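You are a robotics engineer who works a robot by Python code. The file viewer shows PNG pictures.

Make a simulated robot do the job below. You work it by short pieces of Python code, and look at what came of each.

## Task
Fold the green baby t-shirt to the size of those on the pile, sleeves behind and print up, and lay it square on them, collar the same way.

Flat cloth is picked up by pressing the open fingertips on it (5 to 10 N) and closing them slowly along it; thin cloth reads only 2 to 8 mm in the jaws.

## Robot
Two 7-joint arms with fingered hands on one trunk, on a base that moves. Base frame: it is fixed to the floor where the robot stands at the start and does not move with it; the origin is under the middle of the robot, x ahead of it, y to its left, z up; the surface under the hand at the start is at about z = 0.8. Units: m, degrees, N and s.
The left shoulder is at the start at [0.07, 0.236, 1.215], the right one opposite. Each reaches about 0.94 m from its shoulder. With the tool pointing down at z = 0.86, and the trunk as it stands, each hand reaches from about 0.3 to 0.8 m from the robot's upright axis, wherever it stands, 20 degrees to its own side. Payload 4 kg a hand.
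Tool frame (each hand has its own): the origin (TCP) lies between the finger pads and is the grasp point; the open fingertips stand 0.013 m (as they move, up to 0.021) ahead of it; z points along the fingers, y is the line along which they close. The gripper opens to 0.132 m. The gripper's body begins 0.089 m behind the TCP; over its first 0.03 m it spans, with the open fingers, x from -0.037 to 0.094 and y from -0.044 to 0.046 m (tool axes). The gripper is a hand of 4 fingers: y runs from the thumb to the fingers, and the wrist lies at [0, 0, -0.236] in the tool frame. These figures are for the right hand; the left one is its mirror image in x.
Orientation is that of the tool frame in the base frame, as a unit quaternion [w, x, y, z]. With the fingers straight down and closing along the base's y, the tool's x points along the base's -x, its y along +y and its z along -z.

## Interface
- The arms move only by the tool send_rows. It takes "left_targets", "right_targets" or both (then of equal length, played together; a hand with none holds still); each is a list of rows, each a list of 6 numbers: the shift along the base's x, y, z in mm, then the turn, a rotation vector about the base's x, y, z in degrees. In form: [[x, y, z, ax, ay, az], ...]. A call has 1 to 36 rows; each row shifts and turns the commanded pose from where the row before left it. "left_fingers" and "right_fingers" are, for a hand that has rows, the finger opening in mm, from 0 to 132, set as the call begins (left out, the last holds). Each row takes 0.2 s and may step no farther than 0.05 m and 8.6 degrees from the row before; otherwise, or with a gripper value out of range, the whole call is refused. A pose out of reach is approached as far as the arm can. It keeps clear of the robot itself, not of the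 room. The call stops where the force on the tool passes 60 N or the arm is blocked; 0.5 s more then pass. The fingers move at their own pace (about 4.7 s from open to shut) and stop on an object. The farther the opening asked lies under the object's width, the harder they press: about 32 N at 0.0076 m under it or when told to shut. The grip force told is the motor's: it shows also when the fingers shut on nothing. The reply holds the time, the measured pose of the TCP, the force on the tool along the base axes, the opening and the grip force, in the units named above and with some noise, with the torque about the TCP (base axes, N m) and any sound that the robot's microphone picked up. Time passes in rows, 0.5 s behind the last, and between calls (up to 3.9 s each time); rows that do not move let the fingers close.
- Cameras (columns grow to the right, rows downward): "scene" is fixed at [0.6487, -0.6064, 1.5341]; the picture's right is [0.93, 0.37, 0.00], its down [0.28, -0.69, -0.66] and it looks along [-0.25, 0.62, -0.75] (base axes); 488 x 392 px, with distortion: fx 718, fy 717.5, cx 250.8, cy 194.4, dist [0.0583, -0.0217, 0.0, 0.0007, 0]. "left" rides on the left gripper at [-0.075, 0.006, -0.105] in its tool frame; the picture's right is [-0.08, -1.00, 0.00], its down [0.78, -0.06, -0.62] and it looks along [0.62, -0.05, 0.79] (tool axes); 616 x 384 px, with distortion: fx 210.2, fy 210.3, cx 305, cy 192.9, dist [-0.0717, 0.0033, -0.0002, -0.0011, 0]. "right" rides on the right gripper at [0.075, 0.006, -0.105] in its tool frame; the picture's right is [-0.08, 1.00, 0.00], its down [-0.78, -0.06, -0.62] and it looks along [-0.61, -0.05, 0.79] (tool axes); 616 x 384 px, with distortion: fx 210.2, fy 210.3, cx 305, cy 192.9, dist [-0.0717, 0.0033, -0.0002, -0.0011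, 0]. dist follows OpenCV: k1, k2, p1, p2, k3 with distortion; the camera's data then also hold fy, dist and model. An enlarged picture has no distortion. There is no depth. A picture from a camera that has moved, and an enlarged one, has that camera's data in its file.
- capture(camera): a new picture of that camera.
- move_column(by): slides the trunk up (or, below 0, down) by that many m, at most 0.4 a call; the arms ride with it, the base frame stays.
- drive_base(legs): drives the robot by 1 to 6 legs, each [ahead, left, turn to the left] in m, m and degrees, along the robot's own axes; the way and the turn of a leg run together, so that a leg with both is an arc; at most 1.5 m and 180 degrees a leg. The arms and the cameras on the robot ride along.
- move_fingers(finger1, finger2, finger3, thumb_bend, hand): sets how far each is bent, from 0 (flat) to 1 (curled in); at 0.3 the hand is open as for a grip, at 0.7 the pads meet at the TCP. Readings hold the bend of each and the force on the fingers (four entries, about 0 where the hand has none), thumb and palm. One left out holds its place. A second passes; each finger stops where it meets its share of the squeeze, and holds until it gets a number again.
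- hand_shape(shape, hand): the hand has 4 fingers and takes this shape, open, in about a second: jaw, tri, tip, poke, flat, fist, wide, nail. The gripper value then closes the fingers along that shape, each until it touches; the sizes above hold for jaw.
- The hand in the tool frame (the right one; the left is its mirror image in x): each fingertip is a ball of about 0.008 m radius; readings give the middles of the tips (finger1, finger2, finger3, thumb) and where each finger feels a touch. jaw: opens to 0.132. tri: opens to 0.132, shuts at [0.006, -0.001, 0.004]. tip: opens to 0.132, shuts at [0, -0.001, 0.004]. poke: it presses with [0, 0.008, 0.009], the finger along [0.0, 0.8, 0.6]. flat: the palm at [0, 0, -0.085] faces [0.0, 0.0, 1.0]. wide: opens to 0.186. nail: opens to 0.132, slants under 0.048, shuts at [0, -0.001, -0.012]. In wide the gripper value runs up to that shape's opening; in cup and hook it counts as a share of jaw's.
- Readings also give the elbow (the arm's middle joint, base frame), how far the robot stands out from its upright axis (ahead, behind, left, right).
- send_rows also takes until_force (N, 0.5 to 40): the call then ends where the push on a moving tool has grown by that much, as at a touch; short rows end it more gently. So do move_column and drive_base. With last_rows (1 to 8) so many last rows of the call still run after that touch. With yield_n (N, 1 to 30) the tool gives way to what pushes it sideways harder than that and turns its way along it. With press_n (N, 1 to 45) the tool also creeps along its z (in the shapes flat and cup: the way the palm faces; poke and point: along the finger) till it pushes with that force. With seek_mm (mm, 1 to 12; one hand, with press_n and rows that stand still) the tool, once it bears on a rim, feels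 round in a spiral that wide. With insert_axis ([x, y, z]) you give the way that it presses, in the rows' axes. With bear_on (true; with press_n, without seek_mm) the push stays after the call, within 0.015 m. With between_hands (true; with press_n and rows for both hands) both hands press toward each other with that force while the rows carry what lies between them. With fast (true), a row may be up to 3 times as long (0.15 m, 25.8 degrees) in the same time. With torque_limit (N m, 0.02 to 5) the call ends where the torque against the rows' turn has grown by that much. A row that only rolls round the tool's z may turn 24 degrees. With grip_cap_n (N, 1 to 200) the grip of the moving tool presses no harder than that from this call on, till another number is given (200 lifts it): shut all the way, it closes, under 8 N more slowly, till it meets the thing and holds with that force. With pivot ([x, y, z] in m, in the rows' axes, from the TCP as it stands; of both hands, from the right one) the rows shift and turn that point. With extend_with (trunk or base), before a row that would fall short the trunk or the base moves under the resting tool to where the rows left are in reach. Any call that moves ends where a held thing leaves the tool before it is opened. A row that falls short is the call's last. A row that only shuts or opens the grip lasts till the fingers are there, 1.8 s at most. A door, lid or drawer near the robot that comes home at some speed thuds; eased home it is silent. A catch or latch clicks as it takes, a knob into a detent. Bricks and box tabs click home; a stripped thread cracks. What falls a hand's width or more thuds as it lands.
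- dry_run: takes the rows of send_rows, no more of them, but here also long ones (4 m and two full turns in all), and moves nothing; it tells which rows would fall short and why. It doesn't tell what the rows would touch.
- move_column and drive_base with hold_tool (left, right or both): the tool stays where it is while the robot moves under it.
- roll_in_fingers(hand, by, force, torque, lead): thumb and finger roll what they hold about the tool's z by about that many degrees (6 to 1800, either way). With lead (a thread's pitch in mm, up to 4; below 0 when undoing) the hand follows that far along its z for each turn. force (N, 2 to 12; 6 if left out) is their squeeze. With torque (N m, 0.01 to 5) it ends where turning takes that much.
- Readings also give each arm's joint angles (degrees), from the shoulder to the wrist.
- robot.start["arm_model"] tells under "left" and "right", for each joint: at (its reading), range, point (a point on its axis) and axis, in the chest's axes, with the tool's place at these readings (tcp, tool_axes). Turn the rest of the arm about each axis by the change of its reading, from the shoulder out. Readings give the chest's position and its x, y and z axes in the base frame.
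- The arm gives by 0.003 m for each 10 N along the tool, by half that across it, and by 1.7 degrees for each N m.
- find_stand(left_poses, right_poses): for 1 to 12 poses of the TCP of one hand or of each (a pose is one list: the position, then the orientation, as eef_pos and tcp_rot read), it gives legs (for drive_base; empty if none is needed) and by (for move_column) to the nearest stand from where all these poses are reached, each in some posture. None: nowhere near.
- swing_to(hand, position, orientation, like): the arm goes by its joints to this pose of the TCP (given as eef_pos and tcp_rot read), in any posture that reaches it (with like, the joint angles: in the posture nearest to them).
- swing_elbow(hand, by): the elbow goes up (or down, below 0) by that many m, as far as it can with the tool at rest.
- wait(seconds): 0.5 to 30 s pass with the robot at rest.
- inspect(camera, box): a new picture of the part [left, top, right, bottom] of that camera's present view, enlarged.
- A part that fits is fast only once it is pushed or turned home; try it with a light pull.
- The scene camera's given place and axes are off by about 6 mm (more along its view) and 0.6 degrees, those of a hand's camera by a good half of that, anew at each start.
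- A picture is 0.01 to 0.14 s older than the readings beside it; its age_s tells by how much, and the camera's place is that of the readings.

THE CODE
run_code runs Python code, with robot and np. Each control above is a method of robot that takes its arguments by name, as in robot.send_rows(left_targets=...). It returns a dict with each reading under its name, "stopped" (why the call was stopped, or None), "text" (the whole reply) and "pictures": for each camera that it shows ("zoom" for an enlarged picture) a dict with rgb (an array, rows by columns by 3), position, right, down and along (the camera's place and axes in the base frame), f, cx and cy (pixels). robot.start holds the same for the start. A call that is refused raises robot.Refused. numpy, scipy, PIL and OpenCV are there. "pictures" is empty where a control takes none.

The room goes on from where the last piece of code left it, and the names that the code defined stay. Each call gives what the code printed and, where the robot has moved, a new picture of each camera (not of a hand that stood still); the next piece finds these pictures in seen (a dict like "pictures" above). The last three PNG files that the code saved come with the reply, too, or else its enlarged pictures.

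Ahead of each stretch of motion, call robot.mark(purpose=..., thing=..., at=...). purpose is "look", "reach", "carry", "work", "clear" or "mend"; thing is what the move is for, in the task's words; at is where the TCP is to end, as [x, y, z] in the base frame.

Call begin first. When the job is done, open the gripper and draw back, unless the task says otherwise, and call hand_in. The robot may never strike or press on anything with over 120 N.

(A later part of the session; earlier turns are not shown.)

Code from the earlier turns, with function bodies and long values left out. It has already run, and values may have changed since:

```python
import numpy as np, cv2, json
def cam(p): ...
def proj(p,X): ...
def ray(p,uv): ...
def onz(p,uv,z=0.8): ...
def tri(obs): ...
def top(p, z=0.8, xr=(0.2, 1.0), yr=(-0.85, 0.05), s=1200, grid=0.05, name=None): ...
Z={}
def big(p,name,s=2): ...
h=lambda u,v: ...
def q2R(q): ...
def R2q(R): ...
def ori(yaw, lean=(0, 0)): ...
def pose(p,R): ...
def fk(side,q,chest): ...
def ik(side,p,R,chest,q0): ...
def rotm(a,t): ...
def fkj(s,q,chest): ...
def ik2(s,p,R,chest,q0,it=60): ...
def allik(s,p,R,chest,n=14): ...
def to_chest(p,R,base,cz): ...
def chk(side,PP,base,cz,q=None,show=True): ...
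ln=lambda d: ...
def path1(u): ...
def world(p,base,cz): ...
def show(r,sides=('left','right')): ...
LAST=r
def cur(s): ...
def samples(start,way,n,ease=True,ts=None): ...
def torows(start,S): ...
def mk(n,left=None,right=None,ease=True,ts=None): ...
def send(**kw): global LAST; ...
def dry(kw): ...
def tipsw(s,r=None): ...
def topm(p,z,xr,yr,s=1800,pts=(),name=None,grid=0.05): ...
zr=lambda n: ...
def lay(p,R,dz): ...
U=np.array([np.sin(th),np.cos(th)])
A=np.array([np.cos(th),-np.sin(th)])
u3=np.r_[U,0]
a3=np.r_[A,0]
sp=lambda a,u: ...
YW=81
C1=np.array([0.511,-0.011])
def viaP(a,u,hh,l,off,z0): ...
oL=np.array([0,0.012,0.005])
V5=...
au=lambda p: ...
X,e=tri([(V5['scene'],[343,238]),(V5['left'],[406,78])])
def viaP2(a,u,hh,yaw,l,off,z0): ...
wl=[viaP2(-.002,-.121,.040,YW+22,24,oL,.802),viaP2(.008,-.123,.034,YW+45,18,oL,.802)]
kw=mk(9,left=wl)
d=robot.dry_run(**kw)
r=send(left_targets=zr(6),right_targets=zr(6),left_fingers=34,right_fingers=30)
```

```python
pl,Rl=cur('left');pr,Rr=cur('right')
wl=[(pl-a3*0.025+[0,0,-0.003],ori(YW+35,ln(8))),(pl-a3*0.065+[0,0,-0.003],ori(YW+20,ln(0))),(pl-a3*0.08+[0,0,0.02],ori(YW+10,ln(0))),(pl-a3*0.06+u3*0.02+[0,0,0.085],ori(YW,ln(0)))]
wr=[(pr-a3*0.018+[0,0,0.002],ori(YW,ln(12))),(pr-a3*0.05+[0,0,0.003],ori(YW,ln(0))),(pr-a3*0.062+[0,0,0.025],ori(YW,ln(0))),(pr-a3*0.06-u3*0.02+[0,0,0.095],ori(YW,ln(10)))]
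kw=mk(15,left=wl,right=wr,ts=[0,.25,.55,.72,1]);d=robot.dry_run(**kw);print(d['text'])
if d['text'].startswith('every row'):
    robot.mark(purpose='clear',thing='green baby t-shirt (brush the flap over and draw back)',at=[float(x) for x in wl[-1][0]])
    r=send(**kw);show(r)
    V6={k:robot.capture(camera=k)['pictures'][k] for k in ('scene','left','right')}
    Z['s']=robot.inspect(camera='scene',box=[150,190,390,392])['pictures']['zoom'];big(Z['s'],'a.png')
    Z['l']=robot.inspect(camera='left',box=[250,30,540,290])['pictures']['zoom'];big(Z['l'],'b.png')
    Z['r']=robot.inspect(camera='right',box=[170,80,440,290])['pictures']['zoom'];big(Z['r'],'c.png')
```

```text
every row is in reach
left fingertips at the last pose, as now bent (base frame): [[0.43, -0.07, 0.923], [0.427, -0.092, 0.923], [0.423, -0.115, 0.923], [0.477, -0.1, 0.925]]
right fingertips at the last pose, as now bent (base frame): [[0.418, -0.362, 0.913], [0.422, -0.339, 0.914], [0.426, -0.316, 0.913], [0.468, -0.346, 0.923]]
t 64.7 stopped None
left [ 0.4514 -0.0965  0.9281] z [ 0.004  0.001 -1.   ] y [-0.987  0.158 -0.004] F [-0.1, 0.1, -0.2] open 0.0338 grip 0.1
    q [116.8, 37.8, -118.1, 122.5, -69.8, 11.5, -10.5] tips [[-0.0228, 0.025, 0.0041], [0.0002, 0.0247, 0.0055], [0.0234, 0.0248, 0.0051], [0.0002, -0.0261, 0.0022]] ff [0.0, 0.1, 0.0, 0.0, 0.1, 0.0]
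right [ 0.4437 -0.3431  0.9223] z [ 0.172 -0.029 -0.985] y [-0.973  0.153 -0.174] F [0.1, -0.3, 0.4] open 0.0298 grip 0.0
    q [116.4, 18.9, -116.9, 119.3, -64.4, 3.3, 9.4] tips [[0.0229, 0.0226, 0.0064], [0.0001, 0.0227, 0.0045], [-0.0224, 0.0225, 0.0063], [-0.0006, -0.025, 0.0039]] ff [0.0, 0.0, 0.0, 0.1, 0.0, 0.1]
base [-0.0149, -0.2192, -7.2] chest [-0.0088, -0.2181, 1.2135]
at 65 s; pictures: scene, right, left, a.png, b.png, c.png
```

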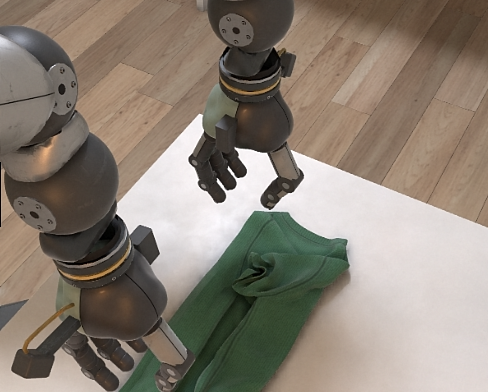

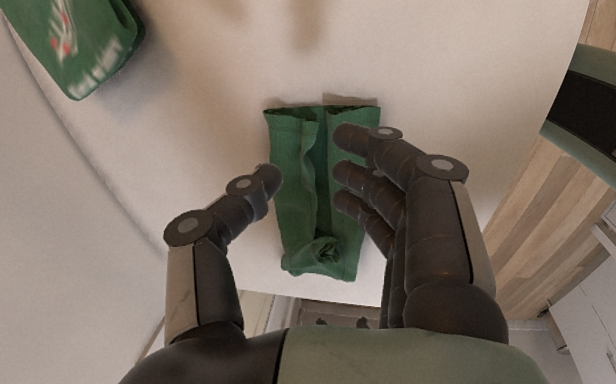

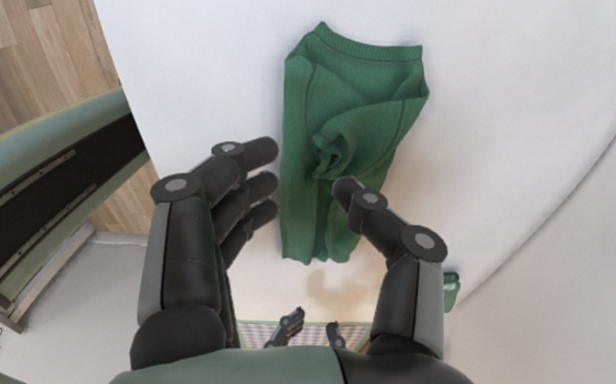

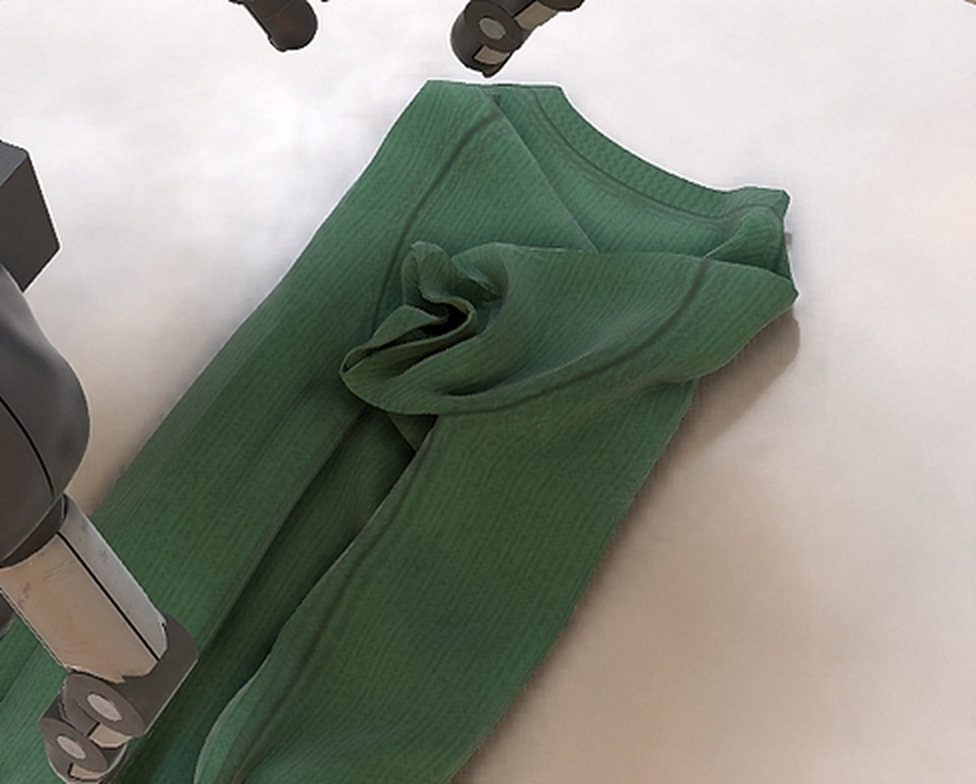

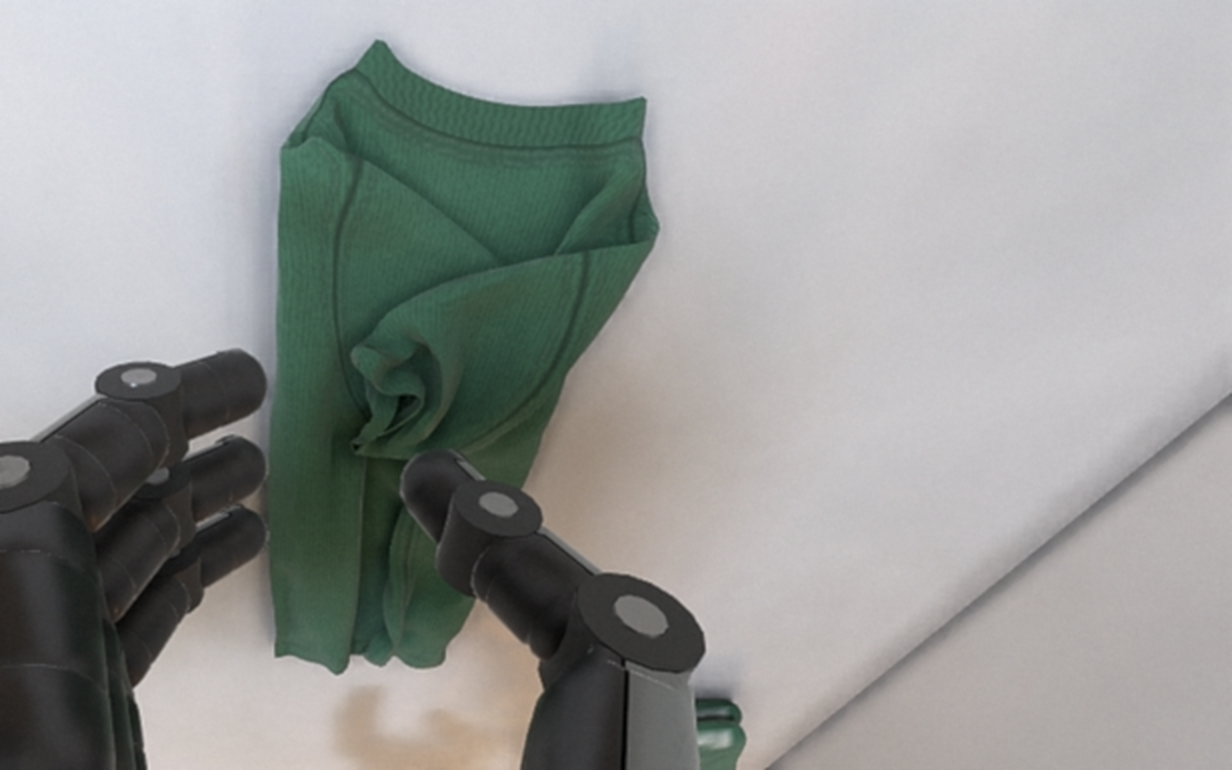

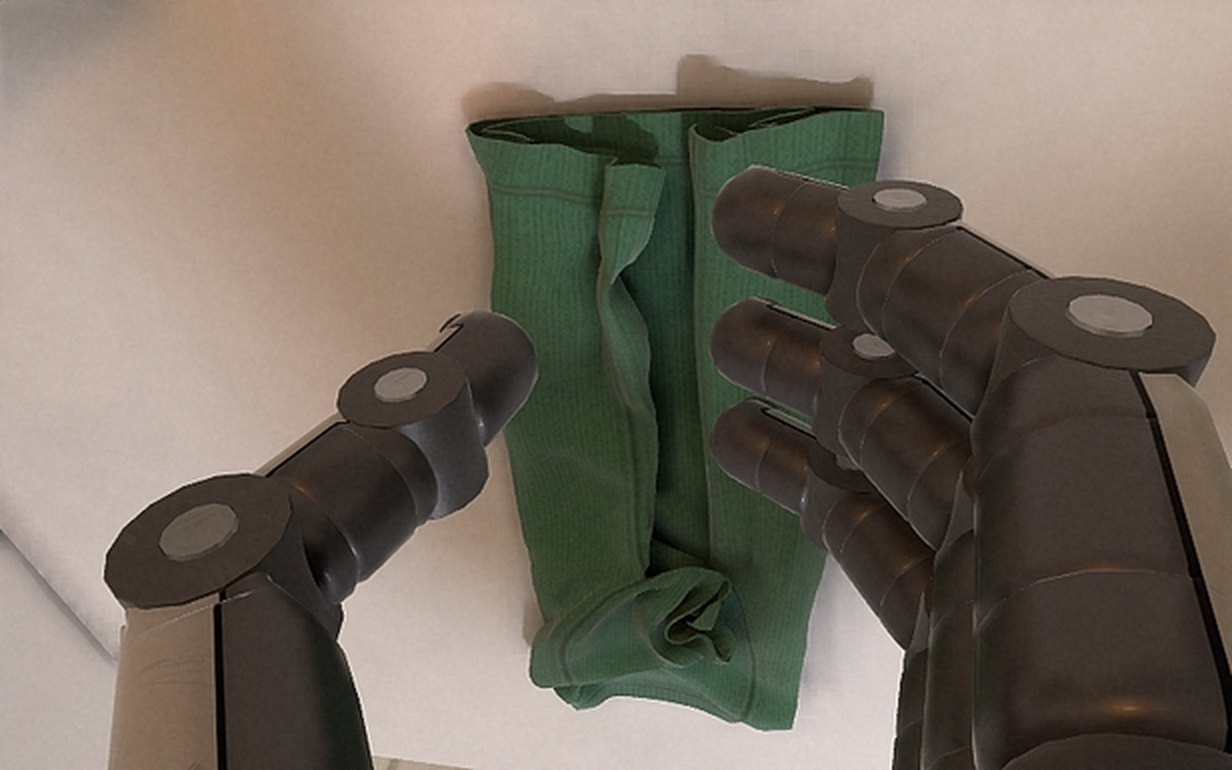

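```python
S6,L6,R6=Z['s'],Z['l'],Z['r']
for k,(a,b,c) in {'hole':((455,320),(405,405),(690,632)),'cuffTop':((415,243),(355,350),(728,660)),'cuffLow':((343,372),(357,450),(725,577)),'shSeamF':((708,258),(586,253),(580,686)),'shPeak':((797,295),(659,232),(533,680)),'tipF':((786,192),(645,98),(578,708)),'tipN':((559,87),(380,40),None),'foldShN':((429,82),(282,148),(793,728))}.items():
    obs=[(S6,h(*a)),(L6,h(*b))]+([(R6,h(*c))] if c else [])
    X,e=tri(obs);print(k,X,e,au(X))
for k,u in {'hemF':(467,128),'hemN':(884,111),'F2':(491,300),'F3':(532,590),'N3':(825,565)}.items():
    X=onz(R6,h(*u),0.806)[0];print(k,X,au(X))
for k,n in (('scene','a'),('left','b'),('right','c')): topm(V6[k],0.806,(0.33,0.63),(-0.42,0.03),s=2400,name=n+'.png')
```

```text
hole [ 0.477  -0.137   0.8263] [0.0035, 0.0046, 0.0022] [-0.0134 -0.1298]
cuffTop [ 0.458  -0.1125  0.8242] [0.0073, 0.0035, 0.0045] [-0.0361 -0.1086]
cuffLow [ 0.4543 -0.1646  0.8195] [0.0072, 0.005, 0.0033] [-0.0314 -0.1607]
shSeamF [ 0.5438 -0.0819  0.8224] [0.0057, 0.0057, 0.0034] [ 0.0437 -0.0647]
shPeak [ 0.5728 -0.0789  0.8164] [0.0052, 0.0054, 0.0024] [ 0.0719 -0.0572]
tipF [ 0.5586 -0.0377  0.8101] [0.0068, 0.006, 0.0046] [ 0.0512 -0.0188]
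tipN [ 0.4707 -0.0149  0.8044] [0.0055, 0.0055] [-0.0391 -0.0103]
foldShN [ 0.4355 -0.0407  0.8154] [0.0081, 0.005, 0.0035] [-0.0698 -0.0414]
hemF [ 0.5073 -0.3631  0.806 ] [ 0.0526 -0.3482]
hemN [ 0.3874 -0.3455  0.806 ] [-0.0686 -0.35  ]
F2 [ 0.5203 -0.3048  0.806 ] [ 0.0562 -0.2886]
F3 [ 0.5557 -0.1453  0.806 ] [ 0.0656 -0.1255]
N3 [ 0.4147 -0.1597  0.806 ] [-0.0713 -0.1622]
at 65 s; pictures: a.png, b.png, c.png
```

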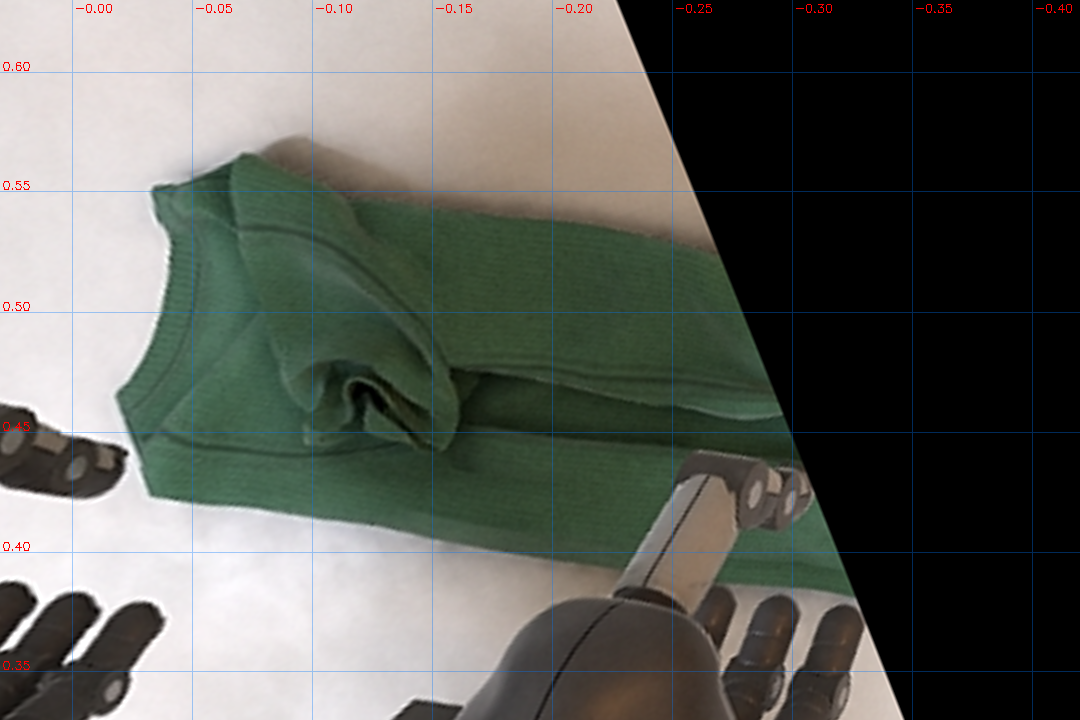

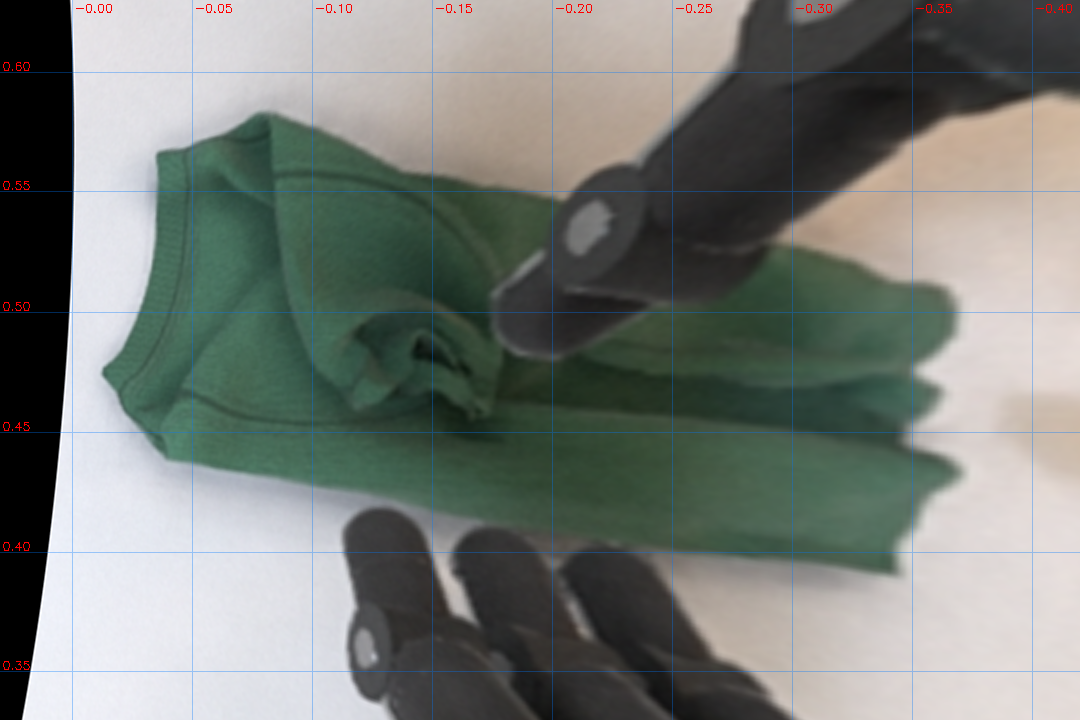

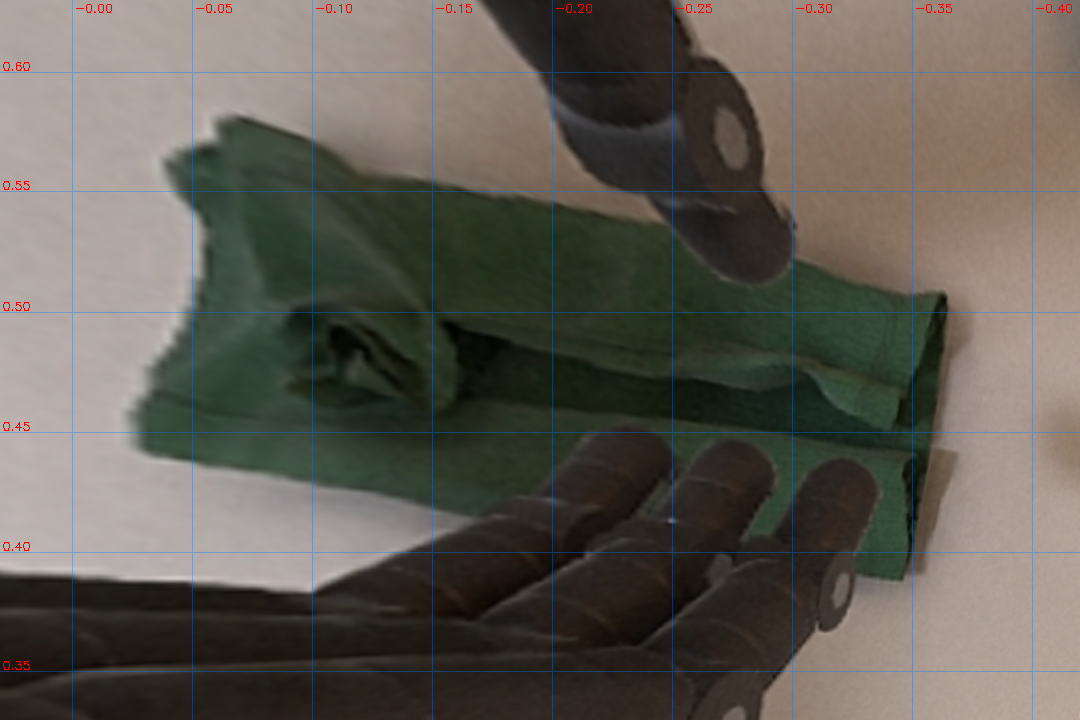

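```python
oF=np.array([0,0.0247,0.0055])
def viaF(a,u,z,l,yaw=YW):
    R=ori(yaw,ln(l));return (np.r_[sp(a,u),z]-R.apply(oF),R)
wl=[viaF(.012,-.122,.868,10),viaF(.024,-.128,.832,16),viaF(.010,-.128,.8235,18),viaF(-.038,-.127,.821,18),viaF(-.056,-.125,.836,16),viaF(-.055,-.09,.90,5)]
kw=mk(20,left=wl,ts=[0,.22,.38,.48,.72,.83,1]);d=robot.dry_run(**kw);print(d['text'])
if d['text'].startswith('every row'):
    robot.mark(purpose='work',thing='green baby t-shirt (smooth the bunched sleeve)',at=[float(x) for x in wl[3][0]])
    r=send(**kw);show(r)
    V7={k:robot.capture(camera=k)['pictures'][k] for k in ('scene','left','right')}
    Z['s']=robot.inspect(camera='scene',box=[150,190,390,392])['pictures']['zoom'];big(Z['s'],'a.png')
    Z['l']=robot.inspect(camera='left',box=[170,30,460,290])['pictures']['zoom'];big(Z['l'],'b.png')
    Z['r']=robot.inspect(camera='right',box=[260,205,390,295])['pictures']['zoom'];big(Z['r'],'c.png')
```

```text
every row is in reach
left fingertips at the last pose, as now bent (base frame): [[0.445, -0.068, 0.9], [0.442, -0.091, 0.9], [0.438, -0.114, 0.9], [0.492, -0.099, 0.907]]
t 69.2 stopped None
left [ 0.4658 -0.0948  0.9084] z [ 0.087 -0.018 -0.996] y [-0.984  0.152 -0.088] F [-0.5, 0.0, -0.1] open 0.0341 grip 0.0
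    q [114.7, 38.9, -119.5, 123.4, -67.3, 3.5, -10.6] tips [[-0.0228, 0.025, 0.0041], [0.0002, 0.0247, 0.0055], [0.0234, 0.0248, 0.0051], [0.0002, -0.0261, 0.0022]] ff [0.0, 0.0, 0.0, 0.0, 0.0, 0.1]
right [ 0.443  -0.3426  0.9229] z [ 0.172 -0.029 -0.985] y [-0.973  0.153 -0.174] F [-0.1, -0.1, 0.1] open 0.0298 grip 0.0
    q [116.4, 18.9, -116.8, 119.3, -64.5, 3.4, 9.5] tips [[0.0229, 0.0226, 0.0064], [0.0001, 0.0227, 0.0045], [-0.0224, 0.0225, 0.0063], [-0.0006, -0.025, 0.0039]] ff [0.0, 0.0, 0.0, 0.0, 0.1, 0.0]
base [-0.0148, -0.2192, -7.2] chest [-0.0091, -0.218, 1.2136]
at 69 s; pictures: scene, left, a.png, b.png, c.png
```

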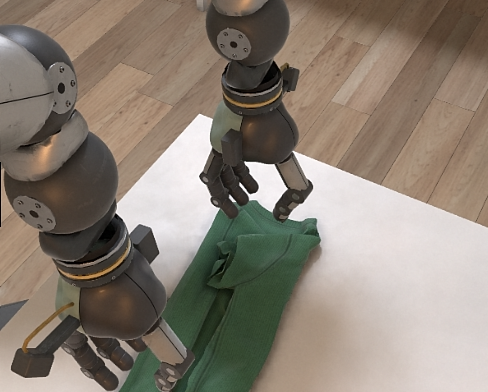

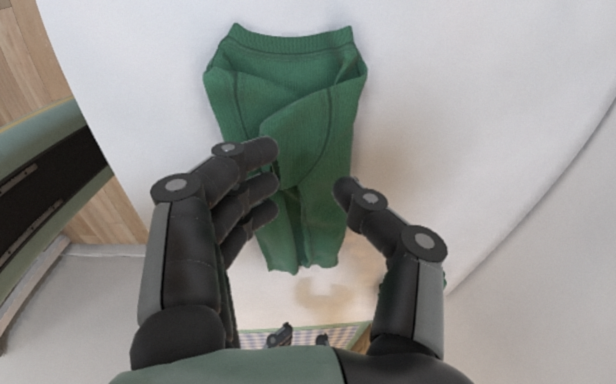

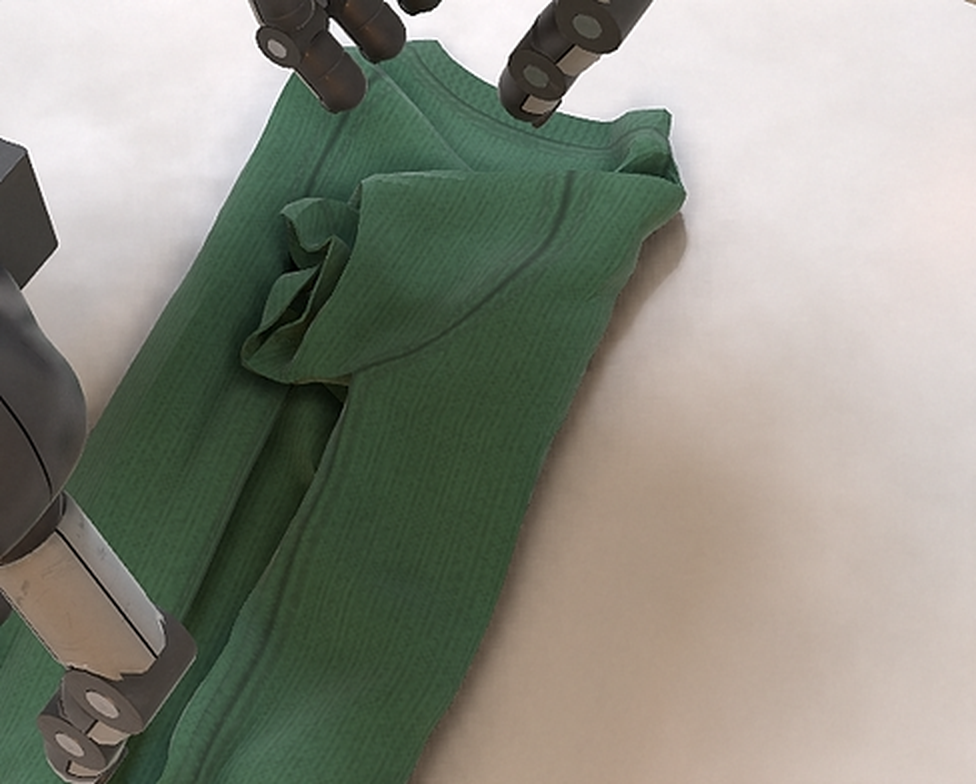

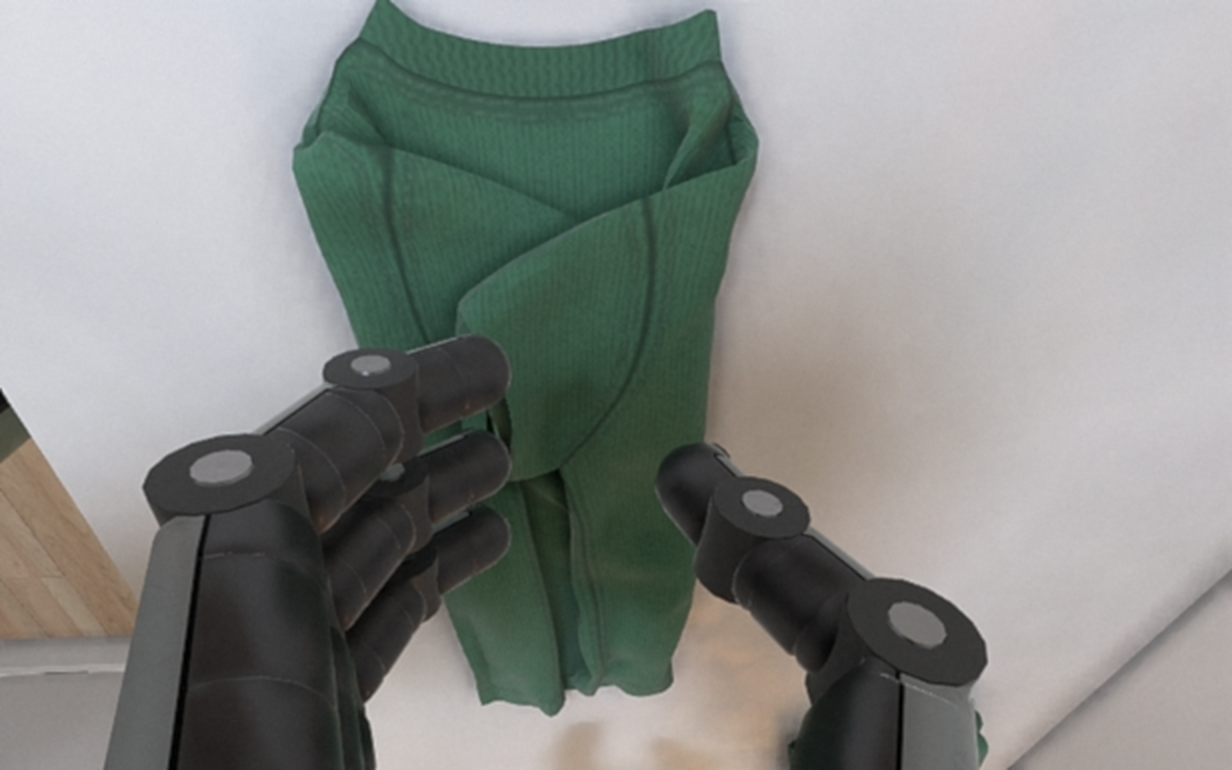

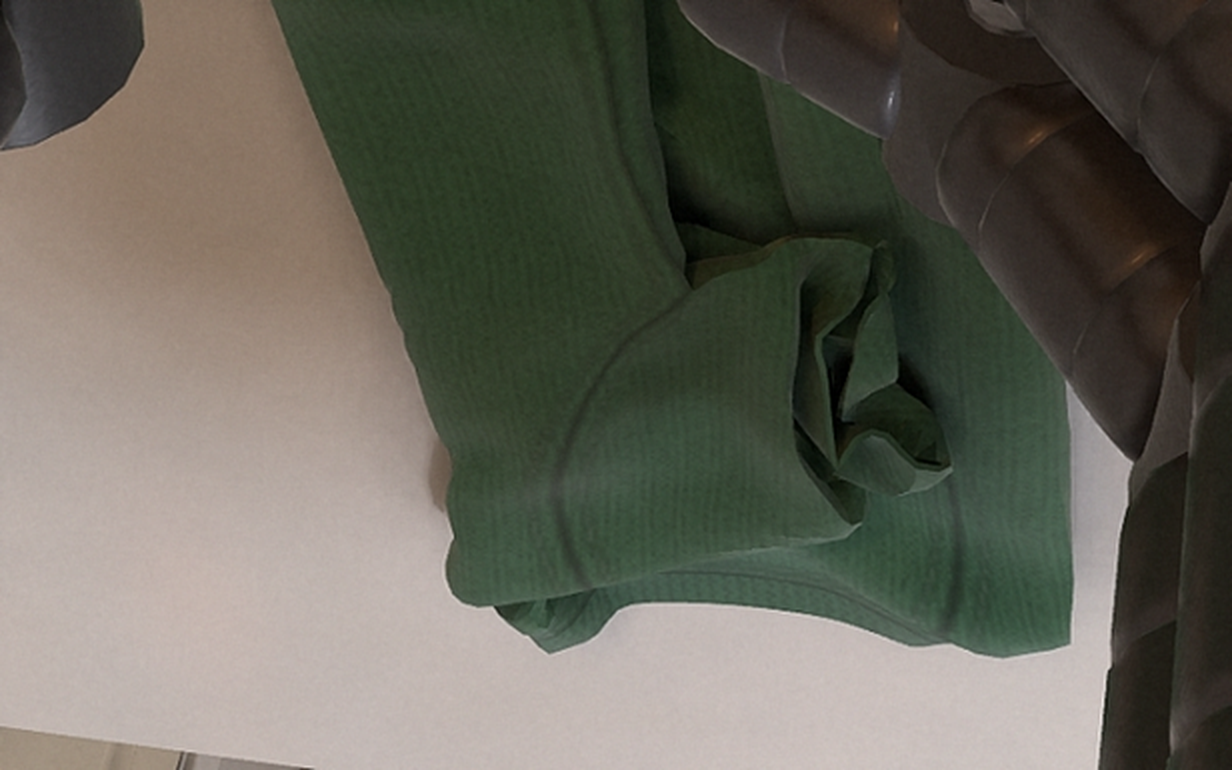

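```python
S7,L7,R7=Z['s'],Z['l'],Z['r']
for k,(a,b,c) in {'cuffTop':((280,212),None,(950,465)),'pleat':((362,183),(458,305),(860,523)),'cuffLow':((241,362),None,(884,243)),'shSeamF':((571,172),(645,194),(588,588)),'shPeak':((686,196),(759,145),(448,575)),'tipF':((669,111),(716,11),(552,652)),'tipN':((438,42),(383,-2),None),'foldShN':(None,(293,152),(1070,643)),'pit':((350,378),(560,468),(692,290))}.items():
    obs=[(p,h(*u)) for p,u in ((S7,a),(L7,b),(R7,c)) if u]
    X,e=tri(obs);print(k,X,e)
for k,n in (('scene','a'),('left','b'),('right','c')): topm(V7[k],0.806,(0.33,0.63),(-0.42,0.03),s=2400,name=n+'.png')
```

```text
cuffTop [ 0.412  -0.1225  0.8286] [0.0051, 0.0051]
pleat [ 0.4307 -0.0909  0.8178] [0.0069, 0.003, 0.0044]
cuffLow [ 0.4203 -0.1742  0.82  ] [0.0044, 0.0044]
shSeamF [ 0.4931 -0.0627  0.819 ] [0.0075, 0.0047, 0.0041]
shPeak [ 0.5294 -0.0537  0.8127] [0.0071, 0.005, 0.0044]
tipF [ 0.5126 -0.0206  0.8121] [0.0069, 0.006, 0.0036]
tipN [ 0.4234 -0.0096  0.7995] [0.0049, 0.0049]
foldShN [ 0.3951 -0.0409  0.8124] [0.0004, 0.0004]
pit [ 0.4563 -0.1637  0.8185] [0.0065, 0.0045, 0.0024]
at 69 s; pictures: a.png, b.png, c.png
```

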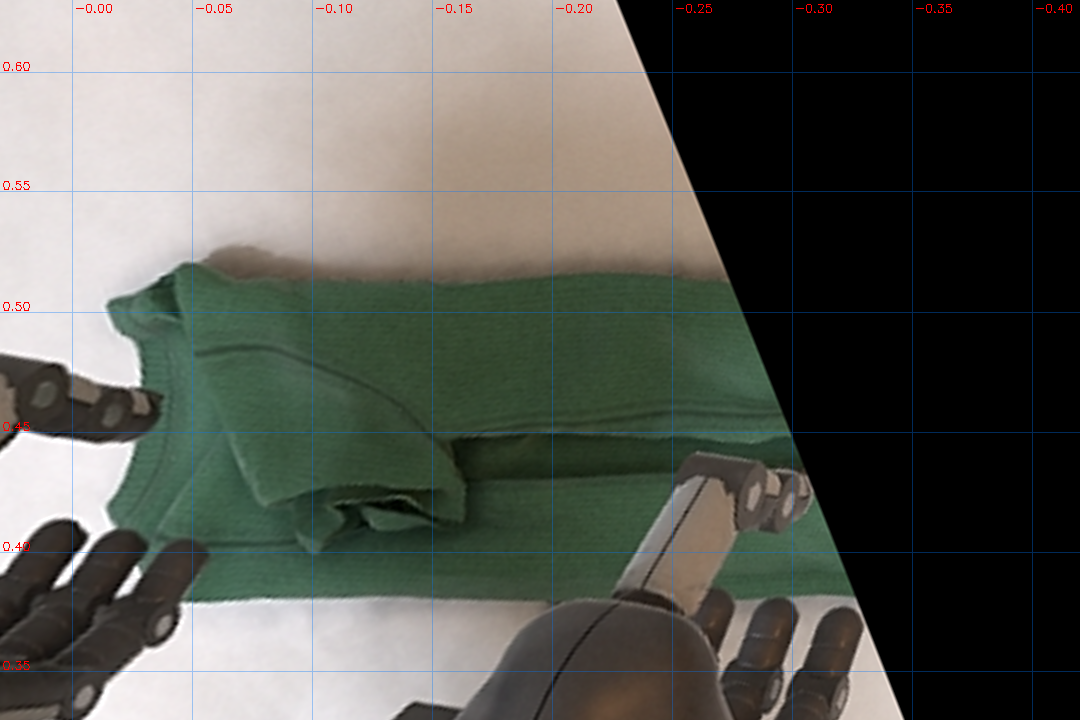

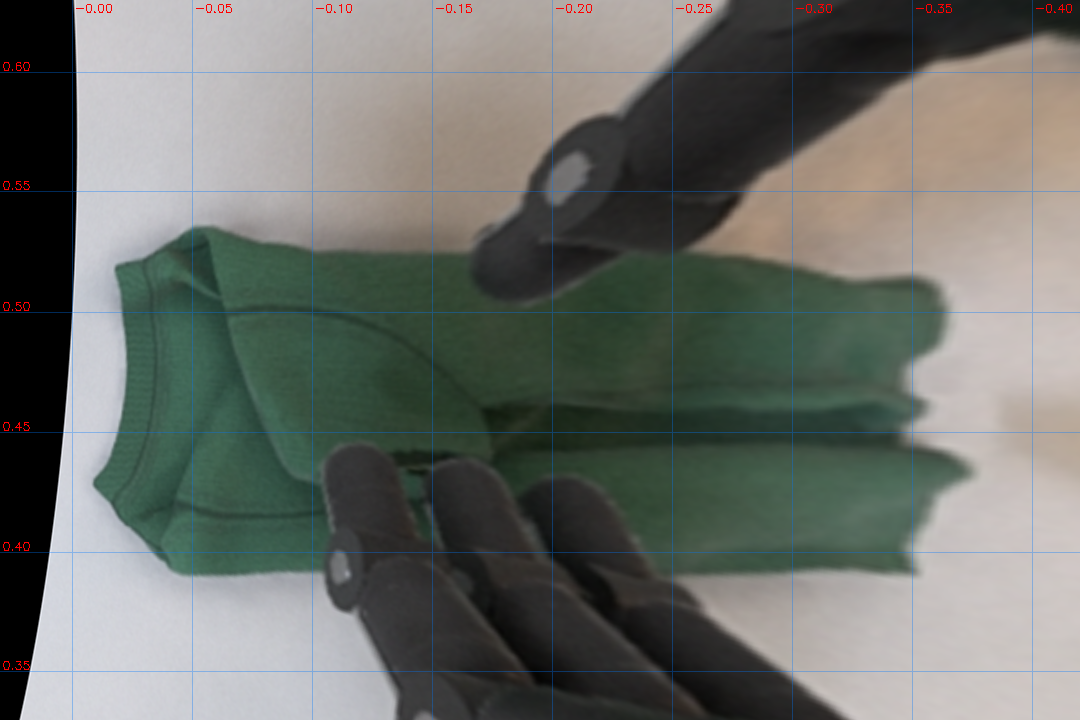

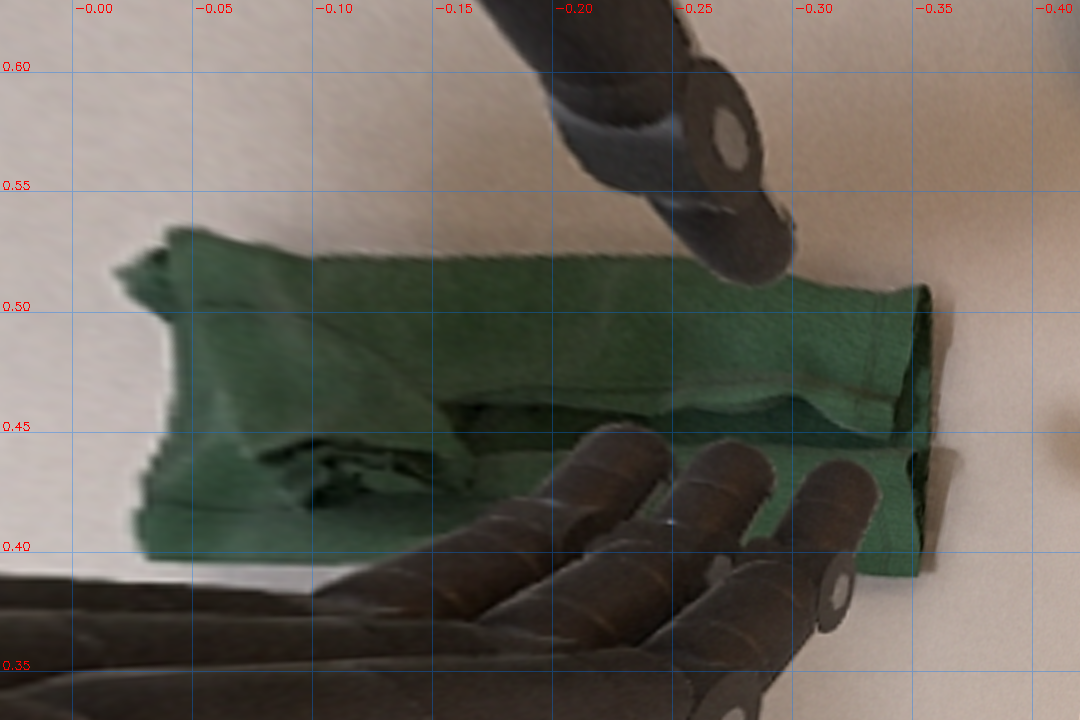

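```python
BASE=[-0.015,-0.219,-7.2]
def segd(a,b,c,d,n=12):
    s=np.linspace(0,1,n)[:,None];P1=a+(b-a)*s;P2=c+(d-c)*s;return np.linalg.norm(P1[:,None]-P2[None],axis=2).min()
def both(Ls,Rs,base=BASE,cz=1.2136,show=True):
    ql=np.array(LAST['left_joint angles']);qr=np.array(LAST['right_joint angles'])
    for (pl,Rl),(pr,Rr) in zip(Ls,Rs):
        ql,el,ml=ik2('left',*to_chest(pl,Rl,base,cz),np.zeros(3),ql);qr,er,mr=ik2('right',*to_chest(pr,Rr,base,cz),np.zeros(3),qr)
        a,_,_,A_=fkj('left',ql,np.zeros(3));b,_,_,B_=fkj('right',qr,np.zeros(3))
        ca=[A_[3],A_[4],A_[5],A_[5]+(a-A_[5])*0.55];cb=[B_[3],B_[4],B_[5],B_[5]+(b-B_[5])*0.55]
        dm=[min(segd(ca[i],ca[i+1],cb[j],cb[j+1]) for j in range(3)) for i in range(3)]
        print('  L',ql.round(0),round(el,1),round(ml),' R',qr.round(0),round(er,1),round(mr),'dist',np.round(dm,3))
def hpath(x,yaw,lx,y0=-0.048,y1=-0.333,ly=-30):
    ym=(y0+y1)/2
    return [(np.array([x,y0,.87]),ori(yaw,(lx,0))),(np.array([x,y0,.813]),ori(yaw,(lx,0))),(np.array([x,ym,.95]),ori(yaw,(lx,ly/2))),(np.array([x,y1,.845]),ori(yaw,(lx,ly)))]
for name,Ls,Rs in (('a',hpath(.51,0,8),hpath(.41,0,-16)),('b',hpath(.41,180,-16),hpath(.51,180,8))):
    for base in (BASE,[-0.005,-0.14,-7.2]):
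        print(name,base);both(Ls,Rs,base)
```

```text
a [-0.015, -0.219, -7.2]
  L [ 111.   36. -128.  101.  -65.   19. -111.] 0.0 19  R [ 90. -23. -97.  82. -84. -15.  98.] 8.7 0 dist [0.161 0.184 0.143]
  L [ 103.   36. -127.   98.  -63.   14. -113.] 0.0 20  R [ 78. -23. -98.  77. -84. -25.  92.] 7.4 0 dist [0.158 0.178 0.143]
  L [ 121.    0. -133.   87.  -68.   41.  -97.] 0.0 14  R [ 107.   11. -101.  122.  -64.   -9.  103.] 0.0 20 dist [0.149 0.163 0.144]
  L [  98.  -23. -130.   54.  -84.   33. -104.] 56.4 0  R [  88.   51. -112.  127.  -37.  -15.   58.] 0.0 17 dist [0.148 0.148 0.129]
a [-0.005, -0.14, -7.2]
  L [ 111.   26. -127.  101.  -61.   21. -101.] 0.0 20  R [ 106.  -16. -110.  102.  -68.   -4.  110.] 0.0 7 dist [0.181 0.192 0.144]
  L [ 103.   25. -127.   97.  -59.   16. -103.] 0.0 20  R [  96.  -17. -113.   97.  -69.  -12.  107.] 0.0 6 dist [0.179 0.191 0.144]
  L [ 119.  -11. -132.   76.  -69.   47.  -95.] 0.0 12  R [ 107.   26. -102.  131.  -64.   -9.   98.] 0.0 13 dist [0.143 0.155 0.144]
  L [  97.  -23. -121.   54.  -84.   26. -100.] 99.7 0  R [  87.   65. -111.  128.  -38.   -8.   47.] 0.0 16 dist [0.179 0.178 0.138]
b [-0.015, -0.219, -7.2]
  L [ 113.   45. -128.  141.  -66.  -21.   97.] 0.0 3  R [  92.  -23. -102.   51.  -78.   16. -112.] 48.0 0 dist [0.149 0.149 0.125]
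  L [ 100.   46. -126.  136.  -64.  -31.   92.] 0.0 8  R [  83.  -23.  -99.   46.  -78.    6. -117.] 51.5 0 dist [0.149 0.149 0.123]
  L [ 131.   -0. -122.  125.  -64.   13.  122.] 0.0 19  R [ 105.    3. -108.   78.  -64.   31. -107.] 0.0 20 dist [0.172 0.169 0.144]
  L [ 103.  -23. -120.   86.  -84.   11.  110.] 40.4 0  R [  92.   29. -112.   86.  -50.   28. -124.] 0.0 34 dist [0.164 0.164 0.139]
b [-0.005, -0.14, -7.2]
  L [ 113.   25. -125.  138.  -65.  -18.  113.] 0.0 6  R [  99.  -23. -116.   52.  -74.   32. -111.] 1.1 0 dist [0.13  0.13  0.144]
  L [ 102.   25. -127.  133.  -64.  -27.  110.] 0.0 11  R [  87.  -23. -109.   44.  -79.   17. -119.] 4.5 0 dist [0.13  0.13  0.141]
  L [ 129.  -11. -118.  114.  -67.   18.  123.] 0.0 12  R [ 107.   15. -109.   88.  -64.   30. -110.] 0.0 20 dist [0.178 0.172 0.144]
  L [ 100.  -23. -114.   81.  -84.    7.  107.] 87.2 0  R [  95.   38. -116.   88.  -51.   32. -132.] 0.0 31 dist [0.178 0.178 0.148]
at 69 s; pictures: none, as the robot has not moved
```

```python
def oriL(yaw,side_lean,fwd=0):
    # side_lean: wrist toward the tool's +x (deg); fwd: wrist toward the tool's -y (thumb side)
    x=np.array([-np.cos(np.radians(yaw)),-np.sin(np.radians(yaw))]);y=np.array([-np.sin(np.radians(yaw)),np.cos(np.radians(yaw))])
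    return ori(yaw,tuple(x*side_lean-y*fwd))
for yr_,lr,yl_,ll in ((0,18,0,-5),(20,18,0,-5),(20,22,0,0),(30,22,0,0),(25,25,10,0),(25,20,20,-5)):
    print(yr_,lr,yl_,ll)
    Ls=[(np.array([.51,-.052,.87]),oriL(yl_,ll)),(np.array([.51,-.052,.815]),oriL(yl_,ll)),(np.array([.51,-.10,.96]),oriL(yl_,ll,8)),(np.array([.505,-.235,.845]),oriL(0,ll,22))]
    Rs=[(np.array([.41,-.048,.87]),oriL(yr_,lr)),(np.array([.41,-.048,.81]),oriL(yr_,lr)),(np.array([.41,-.096,.96]),oriL(yr_/2,lr,8)),(np.array([.405,-.235,.84]),oriL(0,lr,28))]
    both(Ls,Rs)
```

```text
0 18 0 -5
  L [ 111.   37. -127.  104.  -65.   15. -109.] 0.0 19  R [ 90. -23. -98.  84. -84. -17. 100.] 10.0 0 dist [0.161 0.18  0.141]
  L [ 104.   37. -127.  101.  -62.   10. -111.] 0.0 20  R [ 78. -23. -98.  78. -84. -28.  94.] 8.0 0 dist [0.158 0.173 0.141]
  L [ 124.   22. -131.  103.  -67.   29. -101.] 0.0 16  R [ 115.  -11. -102.  105.  -65.   -0.  111.] 0.0 12 dist [0.166 0.179 0.142]
  L [ 105.  -13. -134.   72.  -73.   33.  -96.] 0.0 10  R [  95.   28. -120.  126.  -33.  -26.   76.] 0.0 18 dist [0.148 0.148 0.142]
20 18 0 -5
  L [ 111.   37. -127.  104.  -65.   15. -109.] 0.0 19  R [ 100.  -22. -106.   90.  -69.   -8.   85.] 0.0 1 dist [0.177 0.185 0.14 ]
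  L [ 104.   37. -127.  101.  -62.   10. -111.] 0.0 20  R [  88.  -21. -107.   85.  -70.  -18.   79.] 0.0 2 dist [0.174 0.183 0.141]
  L [ 124.   22. -131.  103.  -67.   29. -101.] 0.0 16  R [ 112.   -8. -101.  106.  -65.   -2.   99.] 0.0 15 dist [0.161 0.171 0.139]
  L [ 105.  -13. -134.   72.  -73.   33.  -96.] 0.0 10  R [  92.   29. -116.  126.  -36.  -27.   75.] 0.0 18 dist [0.148 0.148 0.142]
20 22 0 0
  L [ 112.   39. -127.  109.  -63.    9. -106.] 0.0 20  R [  99.  -21. -106.   93.  -69.  -14.   87.] 0.0 2 dist [0.178 0.179 0.138]
  L [ 104.   39. -127.  106.  -60.    3. -108.] 0.0 20  R [  87.  -21. -107.   88.  -70.  -24.   81.] 0.0 2 dist [0.175 0.178 0.138]
  L [ 125.   23. -130.  108.  -67.   23.  -97.] 0.0 17  R [ 113.   -9. -101.  109.  -65.   -6.  102.] 0.0 14 dist [0.163 0.168 0.137]
  L [ 106.  -12. -133.   78.  -72.   27.  -91.] 0.0 11  R [  91.   29. -118.  128.  -33.  -33.   74.] 0.0 16 dist [0.144 0.144 0.14 ]
30 22 0 0
  L [ 112.   39. -127.  109.  -63.    9. -106.] 0.0 20  R [  97.  -17. -104.   95.  -68.  -16.   75.] 0.0 6 dist [0.175 0.175 0.136]
  L [ 104.   39. -127.  106.  -60.    3. -108.] 0.0 20  R [  84.  -17. -105.   90.  -68.  -26.   67.] 0.0 6 dist [0.171 0.171 0.136]
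  L [ 125.   23. -130.  108.  -67.   23.  -97.] 0.0 17  R [ 111.   -7. -100.  110.  -65.   -7.   95.] 0.0 16 dist [0.16  0.163 0.135]
  L [ 106.  -12. -133.   78.  -72.   27.  -91.] 0.0 11  R [  89.   30. -116.  128.  -35.  -33.   73.] 0.0 16 dist [0.144 0.144 0.14 ]
25 25 10 0
  L [ 112.   39. -127.  109.  -63.    9.  -96.] 0.0 20  R [  97.  -19. -105.   96.  -68.  -20.   83.] 0.0 4 dist [0.187 0.186 0.142]
  L [ 104.   39. -127.  106.  -60.    3.  -98.] 0.0 20  R [  84.  -18. -106.   91.  -69.  -30.   75.] 0.0 5 dist [0.182 0.183 0.142]
  L [ 125.   23. -130.  106.  -67.   25.  -88.] 0.0 17  R [ 112.   -8. -101.  111.  -65.  -10.  101.] 0.0 15 dist [0.177 0.182 0.144]
  L [ 106.  -12. -133.   78.  -72.   27.  -91.] 0.0 11  R [  90.   29. -119.  129.  -31.  -37.   72.] 0.0 15 dist [0.154 0.154 0.145]
25 20 20 -5
  L [ 111.   39. -127.  105.  -64.   15.  -90.] 0.0 20  R [  98.  -20. -105.   93.  -68.  -12.   80.] 0.0 3 dist [0.185 0.19  0.143]
  L [ 104.   38. -127.  102.  -60.   10.  -92.] 0.0 20  R [  86.  -19. -106.   87.  -69.  -22.   73.] 0.0 4 dist [0.182 0.187 0.143]
  L [ 124.   23. -130.  101.  -67.   32.  -83.] 0.0 17  R [ 112.   -7. -101.  108.  -65.   -4.   97.] 0.0 16 dist [0.178 0.186 0.146]
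  L [ 105.  -13. -134.   72.  -73.   33.  -96.] 0.0 10  R [  91.   30. -116.  127.  -35.  -30.   74.] 0.0 17 dist [0.154 0.154 0.145]
at 69 s; pictures: none, as the robot has not moved
```

```python
RgL=oriL(10,-6);RgR=oriL(25,22)
Ls=[(np.array([.513,-.052,.865]),RgL),(np.array([.513,-.052,.816]),RgL),(np.array([.513,-.10,.97]),oriL(5,-6,8)),(np.array([.508,-.235,.845]),oriL(0,-6,22))]
Rs=[(np.array([.412,-.048,.862]),RgR),(np.array([.412,-.048,.811]),RgR),(np.array([.411,-.096,.965]),oriL(10,22,8)),(np.array([.405,-.235,.84]),oriL(0,22,26))]
robot.mark(purpose='reach',thing='green baby t-shirt (both shoulders)',at=[.513,-.052,.865])
r=robot.hand_shape(shape='tip',hand='left');r=robot.hand_shape(shape='tip',hand='right');LAST=r;show(r);print(r['left_bend'],r['right_bend'])
print(robot.dry_run(left_targets=torows(cur('left'),Ls),right_targets=torows(cur('right'),Rs))['text'])
```

```text
t 71.0 stopped None
left [ 0.4661 -0.0944  0.9083] z [ 0.088 -0.017 -0.996] y [-0.984  0.153 -0.089] F [-0.5, -0.2, -0.1] open 0.132 grip 0.0
    q [114.7, 38.9, -119.6, 123.4, -67.3, 3.5, -10.6] tips [[-0.0221, 0.103, -0.0139], [0.0, 0.0733, 0.0059], [0.0225, 0.102, -0.0119], [-0.0004, -0.0761, 0.0037]] ff [0.1, 0.0, 0.0, 0.0, 0.1, 0.1]
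right [ 0.4429 -0.3426  0.9229] z [ 0.17  -0.028 -0.985] y [-0.973  0.155 -0.172] F [0.1, 0.0, 0.4] open 0.1313 grip 0.1
    q [116.4, 18.9, -116.8, 119.3, -64.5, 3.4, 9.5] tips [[0.0232, 0.0993, -0.0096], [0.0006, 0.0722, 0.0063], [-0.0236, 0.0988, -0.0086], [0.0, -0.0728, 0.0049]] ff [0.1, 0.0, 0.0, 0.0, 0.0, 0.1]
base [-0.0148, -0.2192, -7.2] chest [-0.0091, -0.2181, 1.2136]
[0.01, 0.3, 0.01, 0.28] [0.04, 0.31, 0.05, 0.31]
every row is in reach
left fingertips at the last pose, as now bent (base frame): [[0.534, -0.144, 0.893], [0.509, -0.165, 0.866], [0.488, -0.146, 0.896], [0.506, -0.304, 0.812]]
right fingertips at the last pose, as now bent (base frame): [[0.372, -0.147, 0.882], [0.402, -0.167, 0.865], [0.415, -0.151, 0.897], [0.413, -0.298, 0.805]]
at 71 s; pictures: scene, right, left
```

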